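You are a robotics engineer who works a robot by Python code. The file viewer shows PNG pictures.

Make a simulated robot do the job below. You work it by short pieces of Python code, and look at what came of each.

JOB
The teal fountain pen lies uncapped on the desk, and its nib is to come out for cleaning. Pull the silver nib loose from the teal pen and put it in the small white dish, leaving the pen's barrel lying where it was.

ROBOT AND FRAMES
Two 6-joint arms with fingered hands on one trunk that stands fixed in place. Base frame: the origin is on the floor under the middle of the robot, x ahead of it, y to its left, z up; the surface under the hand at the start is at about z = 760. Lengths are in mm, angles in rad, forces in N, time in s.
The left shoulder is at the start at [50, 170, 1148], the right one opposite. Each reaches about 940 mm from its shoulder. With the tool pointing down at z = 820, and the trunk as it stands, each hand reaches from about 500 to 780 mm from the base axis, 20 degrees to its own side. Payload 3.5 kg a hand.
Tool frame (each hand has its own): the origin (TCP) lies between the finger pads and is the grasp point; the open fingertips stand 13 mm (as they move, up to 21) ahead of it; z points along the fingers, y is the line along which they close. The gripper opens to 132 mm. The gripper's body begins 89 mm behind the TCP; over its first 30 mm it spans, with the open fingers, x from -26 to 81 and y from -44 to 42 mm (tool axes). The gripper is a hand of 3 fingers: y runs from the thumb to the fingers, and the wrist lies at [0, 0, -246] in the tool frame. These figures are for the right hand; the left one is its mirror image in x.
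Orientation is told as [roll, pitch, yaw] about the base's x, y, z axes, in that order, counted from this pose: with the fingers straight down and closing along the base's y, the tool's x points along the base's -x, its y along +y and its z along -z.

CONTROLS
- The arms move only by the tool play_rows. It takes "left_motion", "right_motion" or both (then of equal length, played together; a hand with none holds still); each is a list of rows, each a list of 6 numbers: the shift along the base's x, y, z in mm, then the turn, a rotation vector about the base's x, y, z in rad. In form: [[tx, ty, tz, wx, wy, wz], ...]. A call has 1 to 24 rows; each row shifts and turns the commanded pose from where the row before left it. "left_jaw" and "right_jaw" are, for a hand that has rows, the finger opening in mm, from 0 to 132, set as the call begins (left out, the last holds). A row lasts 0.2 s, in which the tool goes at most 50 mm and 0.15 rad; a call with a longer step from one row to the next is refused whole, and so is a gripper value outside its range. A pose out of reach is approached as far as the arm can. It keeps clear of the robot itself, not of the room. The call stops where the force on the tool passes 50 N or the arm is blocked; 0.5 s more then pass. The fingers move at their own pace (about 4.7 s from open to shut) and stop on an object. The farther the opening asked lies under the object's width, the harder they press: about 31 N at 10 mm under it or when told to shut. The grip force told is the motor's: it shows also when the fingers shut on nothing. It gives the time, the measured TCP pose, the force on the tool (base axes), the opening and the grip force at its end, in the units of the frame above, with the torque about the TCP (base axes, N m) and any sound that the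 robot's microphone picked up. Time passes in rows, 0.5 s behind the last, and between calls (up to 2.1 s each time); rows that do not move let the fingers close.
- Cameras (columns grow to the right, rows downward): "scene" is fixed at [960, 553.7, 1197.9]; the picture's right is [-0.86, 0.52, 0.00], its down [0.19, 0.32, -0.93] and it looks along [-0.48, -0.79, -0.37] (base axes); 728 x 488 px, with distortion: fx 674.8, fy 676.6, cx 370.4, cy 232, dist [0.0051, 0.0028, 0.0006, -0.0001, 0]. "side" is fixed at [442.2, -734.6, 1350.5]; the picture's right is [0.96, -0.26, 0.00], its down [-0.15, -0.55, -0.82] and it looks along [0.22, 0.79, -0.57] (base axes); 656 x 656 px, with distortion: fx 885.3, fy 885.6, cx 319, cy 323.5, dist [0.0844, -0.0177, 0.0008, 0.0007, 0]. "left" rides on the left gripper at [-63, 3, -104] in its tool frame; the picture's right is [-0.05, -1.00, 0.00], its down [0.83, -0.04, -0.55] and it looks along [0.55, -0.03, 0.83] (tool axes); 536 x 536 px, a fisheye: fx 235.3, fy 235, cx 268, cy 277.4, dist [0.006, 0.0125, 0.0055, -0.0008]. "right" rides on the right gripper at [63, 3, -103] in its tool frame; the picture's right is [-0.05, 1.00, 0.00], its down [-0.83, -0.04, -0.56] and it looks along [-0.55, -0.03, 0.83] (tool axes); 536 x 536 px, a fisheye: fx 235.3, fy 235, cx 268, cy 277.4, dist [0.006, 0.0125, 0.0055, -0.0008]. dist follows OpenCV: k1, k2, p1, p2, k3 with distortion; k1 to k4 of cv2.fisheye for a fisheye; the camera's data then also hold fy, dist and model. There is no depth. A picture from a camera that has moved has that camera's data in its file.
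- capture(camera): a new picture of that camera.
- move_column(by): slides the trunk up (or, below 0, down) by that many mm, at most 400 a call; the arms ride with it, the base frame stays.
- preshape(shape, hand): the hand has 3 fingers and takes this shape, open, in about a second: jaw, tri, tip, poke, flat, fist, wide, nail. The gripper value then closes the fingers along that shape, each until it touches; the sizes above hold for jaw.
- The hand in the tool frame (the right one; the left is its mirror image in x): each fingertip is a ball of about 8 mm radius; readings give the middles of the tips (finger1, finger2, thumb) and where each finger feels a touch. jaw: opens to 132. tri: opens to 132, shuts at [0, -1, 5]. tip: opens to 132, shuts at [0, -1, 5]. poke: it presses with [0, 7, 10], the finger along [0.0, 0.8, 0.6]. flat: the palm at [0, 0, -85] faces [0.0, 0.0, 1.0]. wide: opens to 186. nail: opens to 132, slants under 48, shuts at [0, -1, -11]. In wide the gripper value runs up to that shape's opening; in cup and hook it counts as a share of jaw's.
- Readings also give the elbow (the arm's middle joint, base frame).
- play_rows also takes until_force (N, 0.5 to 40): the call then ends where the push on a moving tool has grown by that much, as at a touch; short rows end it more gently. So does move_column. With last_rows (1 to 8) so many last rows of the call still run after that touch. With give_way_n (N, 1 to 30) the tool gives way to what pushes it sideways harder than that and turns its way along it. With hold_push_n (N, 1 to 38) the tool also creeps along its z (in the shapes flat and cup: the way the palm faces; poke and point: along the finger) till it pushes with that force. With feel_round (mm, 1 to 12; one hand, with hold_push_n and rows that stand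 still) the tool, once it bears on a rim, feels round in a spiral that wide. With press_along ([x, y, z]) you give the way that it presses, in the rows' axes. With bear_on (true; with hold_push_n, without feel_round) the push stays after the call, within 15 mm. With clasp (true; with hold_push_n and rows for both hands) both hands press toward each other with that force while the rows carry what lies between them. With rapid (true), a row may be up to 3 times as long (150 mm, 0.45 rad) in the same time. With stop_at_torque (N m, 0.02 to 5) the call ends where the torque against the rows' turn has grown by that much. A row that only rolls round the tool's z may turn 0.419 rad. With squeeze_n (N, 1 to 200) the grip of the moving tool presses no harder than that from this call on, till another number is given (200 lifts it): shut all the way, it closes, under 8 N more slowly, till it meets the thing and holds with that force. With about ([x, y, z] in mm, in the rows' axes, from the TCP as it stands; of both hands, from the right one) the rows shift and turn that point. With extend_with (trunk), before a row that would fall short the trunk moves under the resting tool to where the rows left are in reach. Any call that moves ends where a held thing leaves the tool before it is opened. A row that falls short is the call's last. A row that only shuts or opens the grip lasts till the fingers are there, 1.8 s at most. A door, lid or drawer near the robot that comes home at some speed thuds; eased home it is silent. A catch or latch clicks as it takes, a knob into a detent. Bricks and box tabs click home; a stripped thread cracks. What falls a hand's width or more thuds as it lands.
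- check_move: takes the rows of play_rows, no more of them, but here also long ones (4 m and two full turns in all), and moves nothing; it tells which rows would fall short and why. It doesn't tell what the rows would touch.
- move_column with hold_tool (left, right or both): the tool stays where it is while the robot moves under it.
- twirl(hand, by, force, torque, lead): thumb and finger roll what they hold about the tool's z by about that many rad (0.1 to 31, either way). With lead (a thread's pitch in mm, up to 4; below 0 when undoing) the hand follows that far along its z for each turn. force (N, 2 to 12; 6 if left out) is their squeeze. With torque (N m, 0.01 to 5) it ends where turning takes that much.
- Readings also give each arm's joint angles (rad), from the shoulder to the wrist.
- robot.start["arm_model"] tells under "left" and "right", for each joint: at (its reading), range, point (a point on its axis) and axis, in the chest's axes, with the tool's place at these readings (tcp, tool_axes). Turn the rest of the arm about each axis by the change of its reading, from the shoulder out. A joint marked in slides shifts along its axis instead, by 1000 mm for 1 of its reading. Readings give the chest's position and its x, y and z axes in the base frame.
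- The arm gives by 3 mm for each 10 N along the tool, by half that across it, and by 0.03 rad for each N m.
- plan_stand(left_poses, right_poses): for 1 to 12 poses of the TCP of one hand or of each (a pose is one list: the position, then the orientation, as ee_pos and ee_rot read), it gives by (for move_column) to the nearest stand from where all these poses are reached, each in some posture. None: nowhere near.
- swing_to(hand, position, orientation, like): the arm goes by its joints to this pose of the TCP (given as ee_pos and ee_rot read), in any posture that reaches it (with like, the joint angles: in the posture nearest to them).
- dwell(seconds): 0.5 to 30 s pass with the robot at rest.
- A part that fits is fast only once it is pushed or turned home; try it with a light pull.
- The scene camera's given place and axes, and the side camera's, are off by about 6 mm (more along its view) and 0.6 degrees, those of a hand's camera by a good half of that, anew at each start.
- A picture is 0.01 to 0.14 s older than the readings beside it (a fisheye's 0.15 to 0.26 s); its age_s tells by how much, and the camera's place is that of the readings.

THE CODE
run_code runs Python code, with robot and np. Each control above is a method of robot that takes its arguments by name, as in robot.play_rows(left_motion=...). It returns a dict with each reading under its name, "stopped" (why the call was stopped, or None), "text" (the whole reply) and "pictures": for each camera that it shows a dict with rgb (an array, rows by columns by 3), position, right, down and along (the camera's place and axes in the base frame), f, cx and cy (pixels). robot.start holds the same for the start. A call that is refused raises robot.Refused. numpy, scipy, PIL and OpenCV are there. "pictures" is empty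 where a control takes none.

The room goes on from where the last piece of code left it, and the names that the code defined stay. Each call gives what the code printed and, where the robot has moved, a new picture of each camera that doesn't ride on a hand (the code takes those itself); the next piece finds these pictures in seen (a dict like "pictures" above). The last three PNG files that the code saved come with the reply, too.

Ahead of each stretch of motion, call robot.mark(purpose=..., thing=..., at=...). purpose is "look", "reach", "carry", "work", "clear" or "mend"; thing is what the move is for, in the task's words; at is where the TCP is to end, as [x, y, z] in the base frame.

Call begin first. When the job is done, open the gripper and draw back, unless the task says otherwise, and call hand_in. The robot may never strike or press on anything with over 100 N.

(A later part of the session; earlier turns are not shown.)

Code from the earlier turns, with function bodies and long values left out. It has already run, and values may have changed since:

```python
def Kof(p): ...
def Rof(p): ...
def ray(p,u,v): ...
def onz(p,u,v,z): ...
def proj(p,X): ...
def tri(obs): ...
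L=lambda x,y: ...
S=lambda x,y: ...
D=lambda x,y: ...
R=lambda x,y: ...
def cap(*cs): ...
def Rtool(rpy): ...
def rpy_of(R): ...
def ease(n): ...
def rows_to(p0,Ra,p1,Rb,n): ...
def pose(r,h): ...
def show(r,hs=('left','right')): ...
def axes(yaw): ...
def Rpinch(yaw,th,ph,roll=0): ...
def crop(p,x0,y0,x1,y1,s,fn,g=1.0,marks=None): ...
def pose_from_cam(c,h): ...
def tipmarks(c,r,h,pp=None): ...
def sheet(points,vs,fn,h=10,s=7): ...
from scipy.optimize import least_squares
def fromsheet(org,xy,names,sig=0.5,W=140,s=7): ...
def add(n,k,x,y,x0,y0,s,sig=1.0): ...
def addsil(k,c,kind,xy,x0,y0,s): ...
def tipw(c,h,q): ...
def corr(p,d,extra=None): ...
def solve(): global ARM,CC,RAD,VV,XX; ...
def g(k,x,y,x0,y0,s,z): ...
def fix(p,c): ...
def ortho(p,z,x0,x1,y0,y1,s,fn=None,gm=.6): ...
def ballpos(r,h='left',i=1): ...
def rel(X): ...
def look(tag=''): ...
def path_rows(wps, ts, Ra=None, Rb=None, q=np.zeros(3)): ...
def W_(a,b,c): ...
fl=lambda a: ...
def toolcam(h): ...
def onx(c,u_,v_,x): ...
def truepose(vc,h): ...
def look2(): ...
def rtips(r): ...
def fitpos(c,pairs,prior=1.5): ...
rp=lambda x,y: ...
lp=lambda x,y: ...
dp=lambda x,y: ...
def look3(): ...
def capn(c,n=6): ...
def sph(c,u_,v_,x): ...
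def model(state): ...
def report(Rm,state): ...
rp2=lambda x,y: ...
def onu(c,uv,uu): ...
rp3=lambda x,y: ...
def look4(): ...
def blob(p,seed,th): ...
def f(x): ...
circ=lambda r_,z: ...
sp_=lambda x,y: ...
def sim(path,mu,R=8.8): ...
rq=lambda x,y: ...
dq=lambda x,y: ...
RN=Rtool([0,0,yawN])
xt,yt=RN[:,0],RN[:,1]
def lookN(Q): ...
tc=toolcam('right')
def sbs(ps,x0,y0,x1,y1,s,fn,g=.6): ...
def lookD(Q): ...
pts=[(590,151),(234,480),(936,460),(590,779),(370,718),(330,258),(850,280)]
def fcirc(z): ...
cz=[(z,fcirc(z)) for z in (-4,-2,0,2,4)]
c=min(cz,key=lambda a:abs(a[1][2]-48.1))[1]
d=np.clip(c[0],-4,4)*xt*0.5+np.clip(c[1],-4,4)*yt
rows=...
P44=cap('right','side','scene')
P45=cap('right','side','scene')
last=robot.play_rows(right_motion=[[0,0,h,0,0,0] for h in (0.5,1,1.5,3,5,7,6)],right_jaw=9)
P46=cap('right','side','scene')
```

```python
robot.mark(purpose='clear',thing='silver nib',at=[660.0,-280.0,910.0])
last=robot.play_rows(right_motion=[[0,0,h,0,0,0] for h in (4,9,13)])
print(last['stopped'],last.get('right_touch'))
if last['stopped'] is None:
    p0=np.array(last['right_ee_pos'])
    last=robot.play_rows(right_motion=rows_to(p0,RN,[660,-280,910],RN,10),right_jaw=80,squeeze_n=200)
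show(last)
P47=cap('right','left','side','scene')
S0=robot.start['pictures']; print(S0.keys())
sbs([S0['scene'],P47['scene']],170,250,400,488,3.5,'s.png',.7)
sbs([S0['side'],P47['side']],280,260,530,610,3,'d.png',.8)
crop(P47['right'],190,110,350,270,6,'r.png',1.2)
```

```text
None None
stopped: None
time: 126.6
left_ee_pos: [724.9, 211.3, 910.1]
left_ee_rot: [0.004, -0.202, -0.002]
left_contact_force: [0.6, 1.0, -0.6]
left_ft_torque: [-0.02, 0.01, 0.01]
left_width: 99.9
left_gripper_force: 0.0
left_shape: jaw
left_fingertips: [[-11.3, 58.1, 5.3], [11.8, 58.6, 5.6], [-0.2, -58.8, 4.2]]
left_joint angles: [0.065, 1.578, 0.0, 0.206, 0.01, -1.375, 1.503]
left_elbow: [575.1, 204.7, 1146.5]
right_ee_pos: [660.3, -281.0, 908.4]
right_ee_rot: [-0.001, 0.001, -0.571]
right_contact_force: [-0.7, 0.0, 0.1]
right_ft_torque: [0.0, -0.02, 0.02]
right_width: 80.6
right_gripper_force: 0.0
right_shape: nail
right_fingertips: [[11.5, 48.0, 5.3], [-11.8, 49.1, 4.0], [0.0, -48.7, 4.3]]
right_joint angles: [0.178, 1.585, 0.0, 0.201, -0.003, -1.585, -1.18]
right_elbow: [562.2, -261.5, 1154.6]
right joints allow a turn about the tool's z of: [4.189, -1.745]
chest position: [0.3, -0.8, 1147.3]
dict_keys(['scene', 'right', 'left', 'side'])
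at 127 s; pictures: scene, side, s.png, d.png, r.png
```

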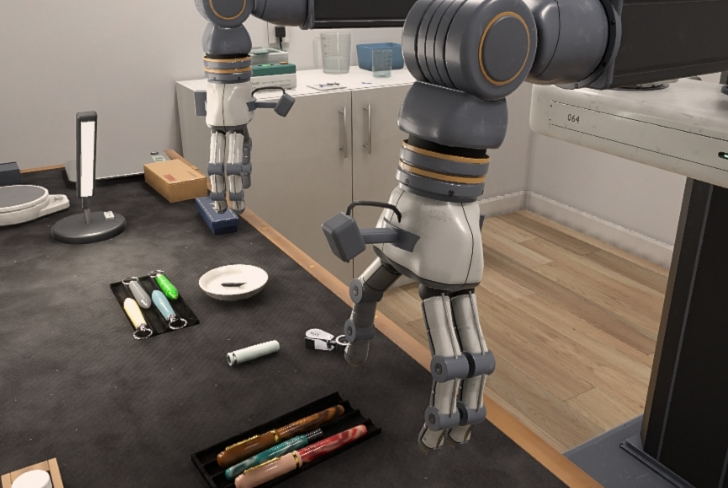

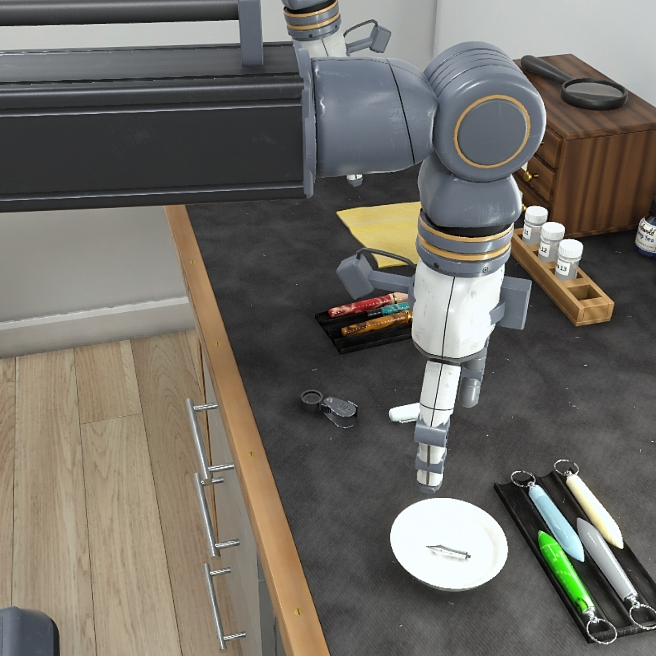

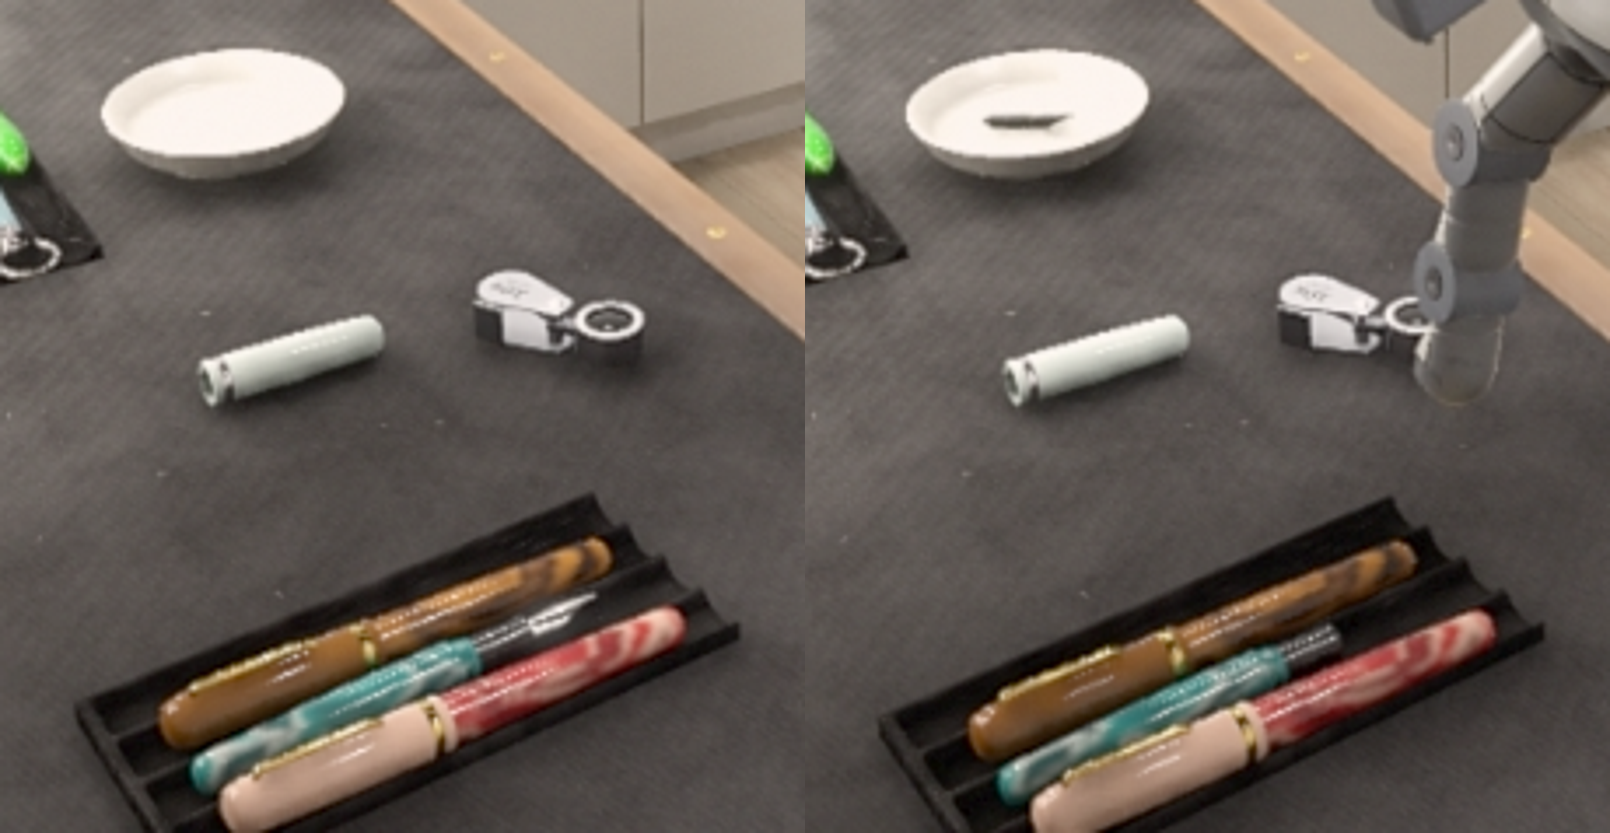

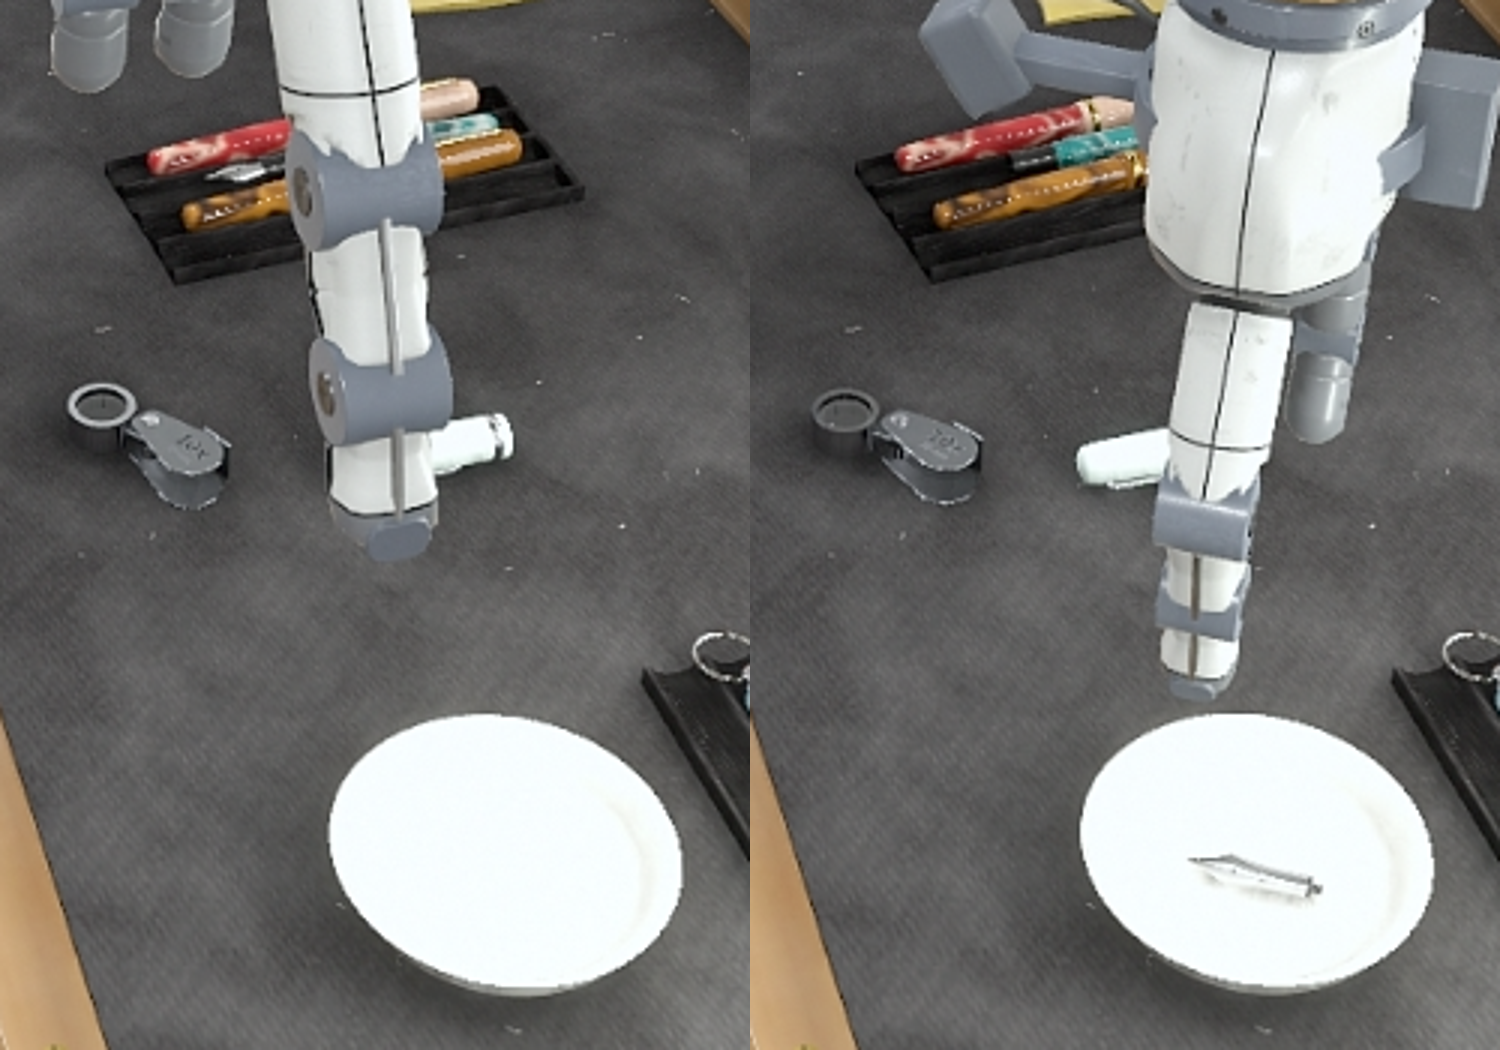

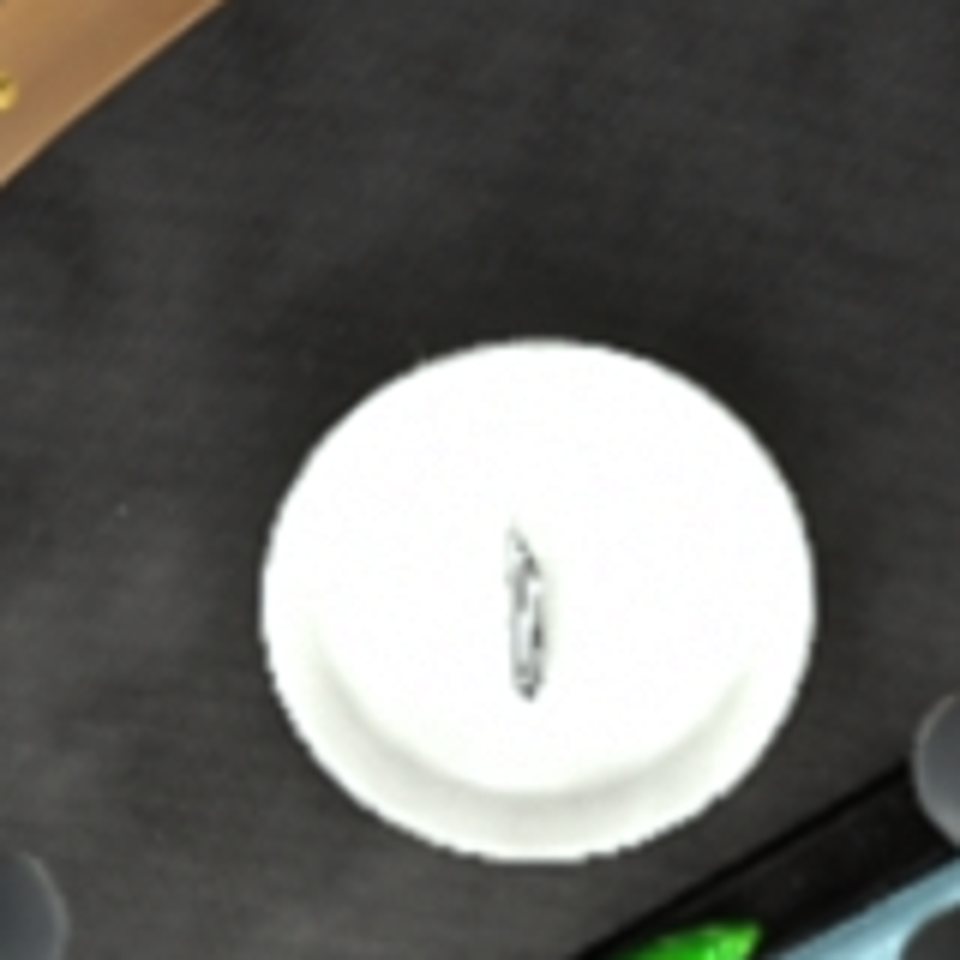

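Request:
hand_in()

```text
Handed in.
```

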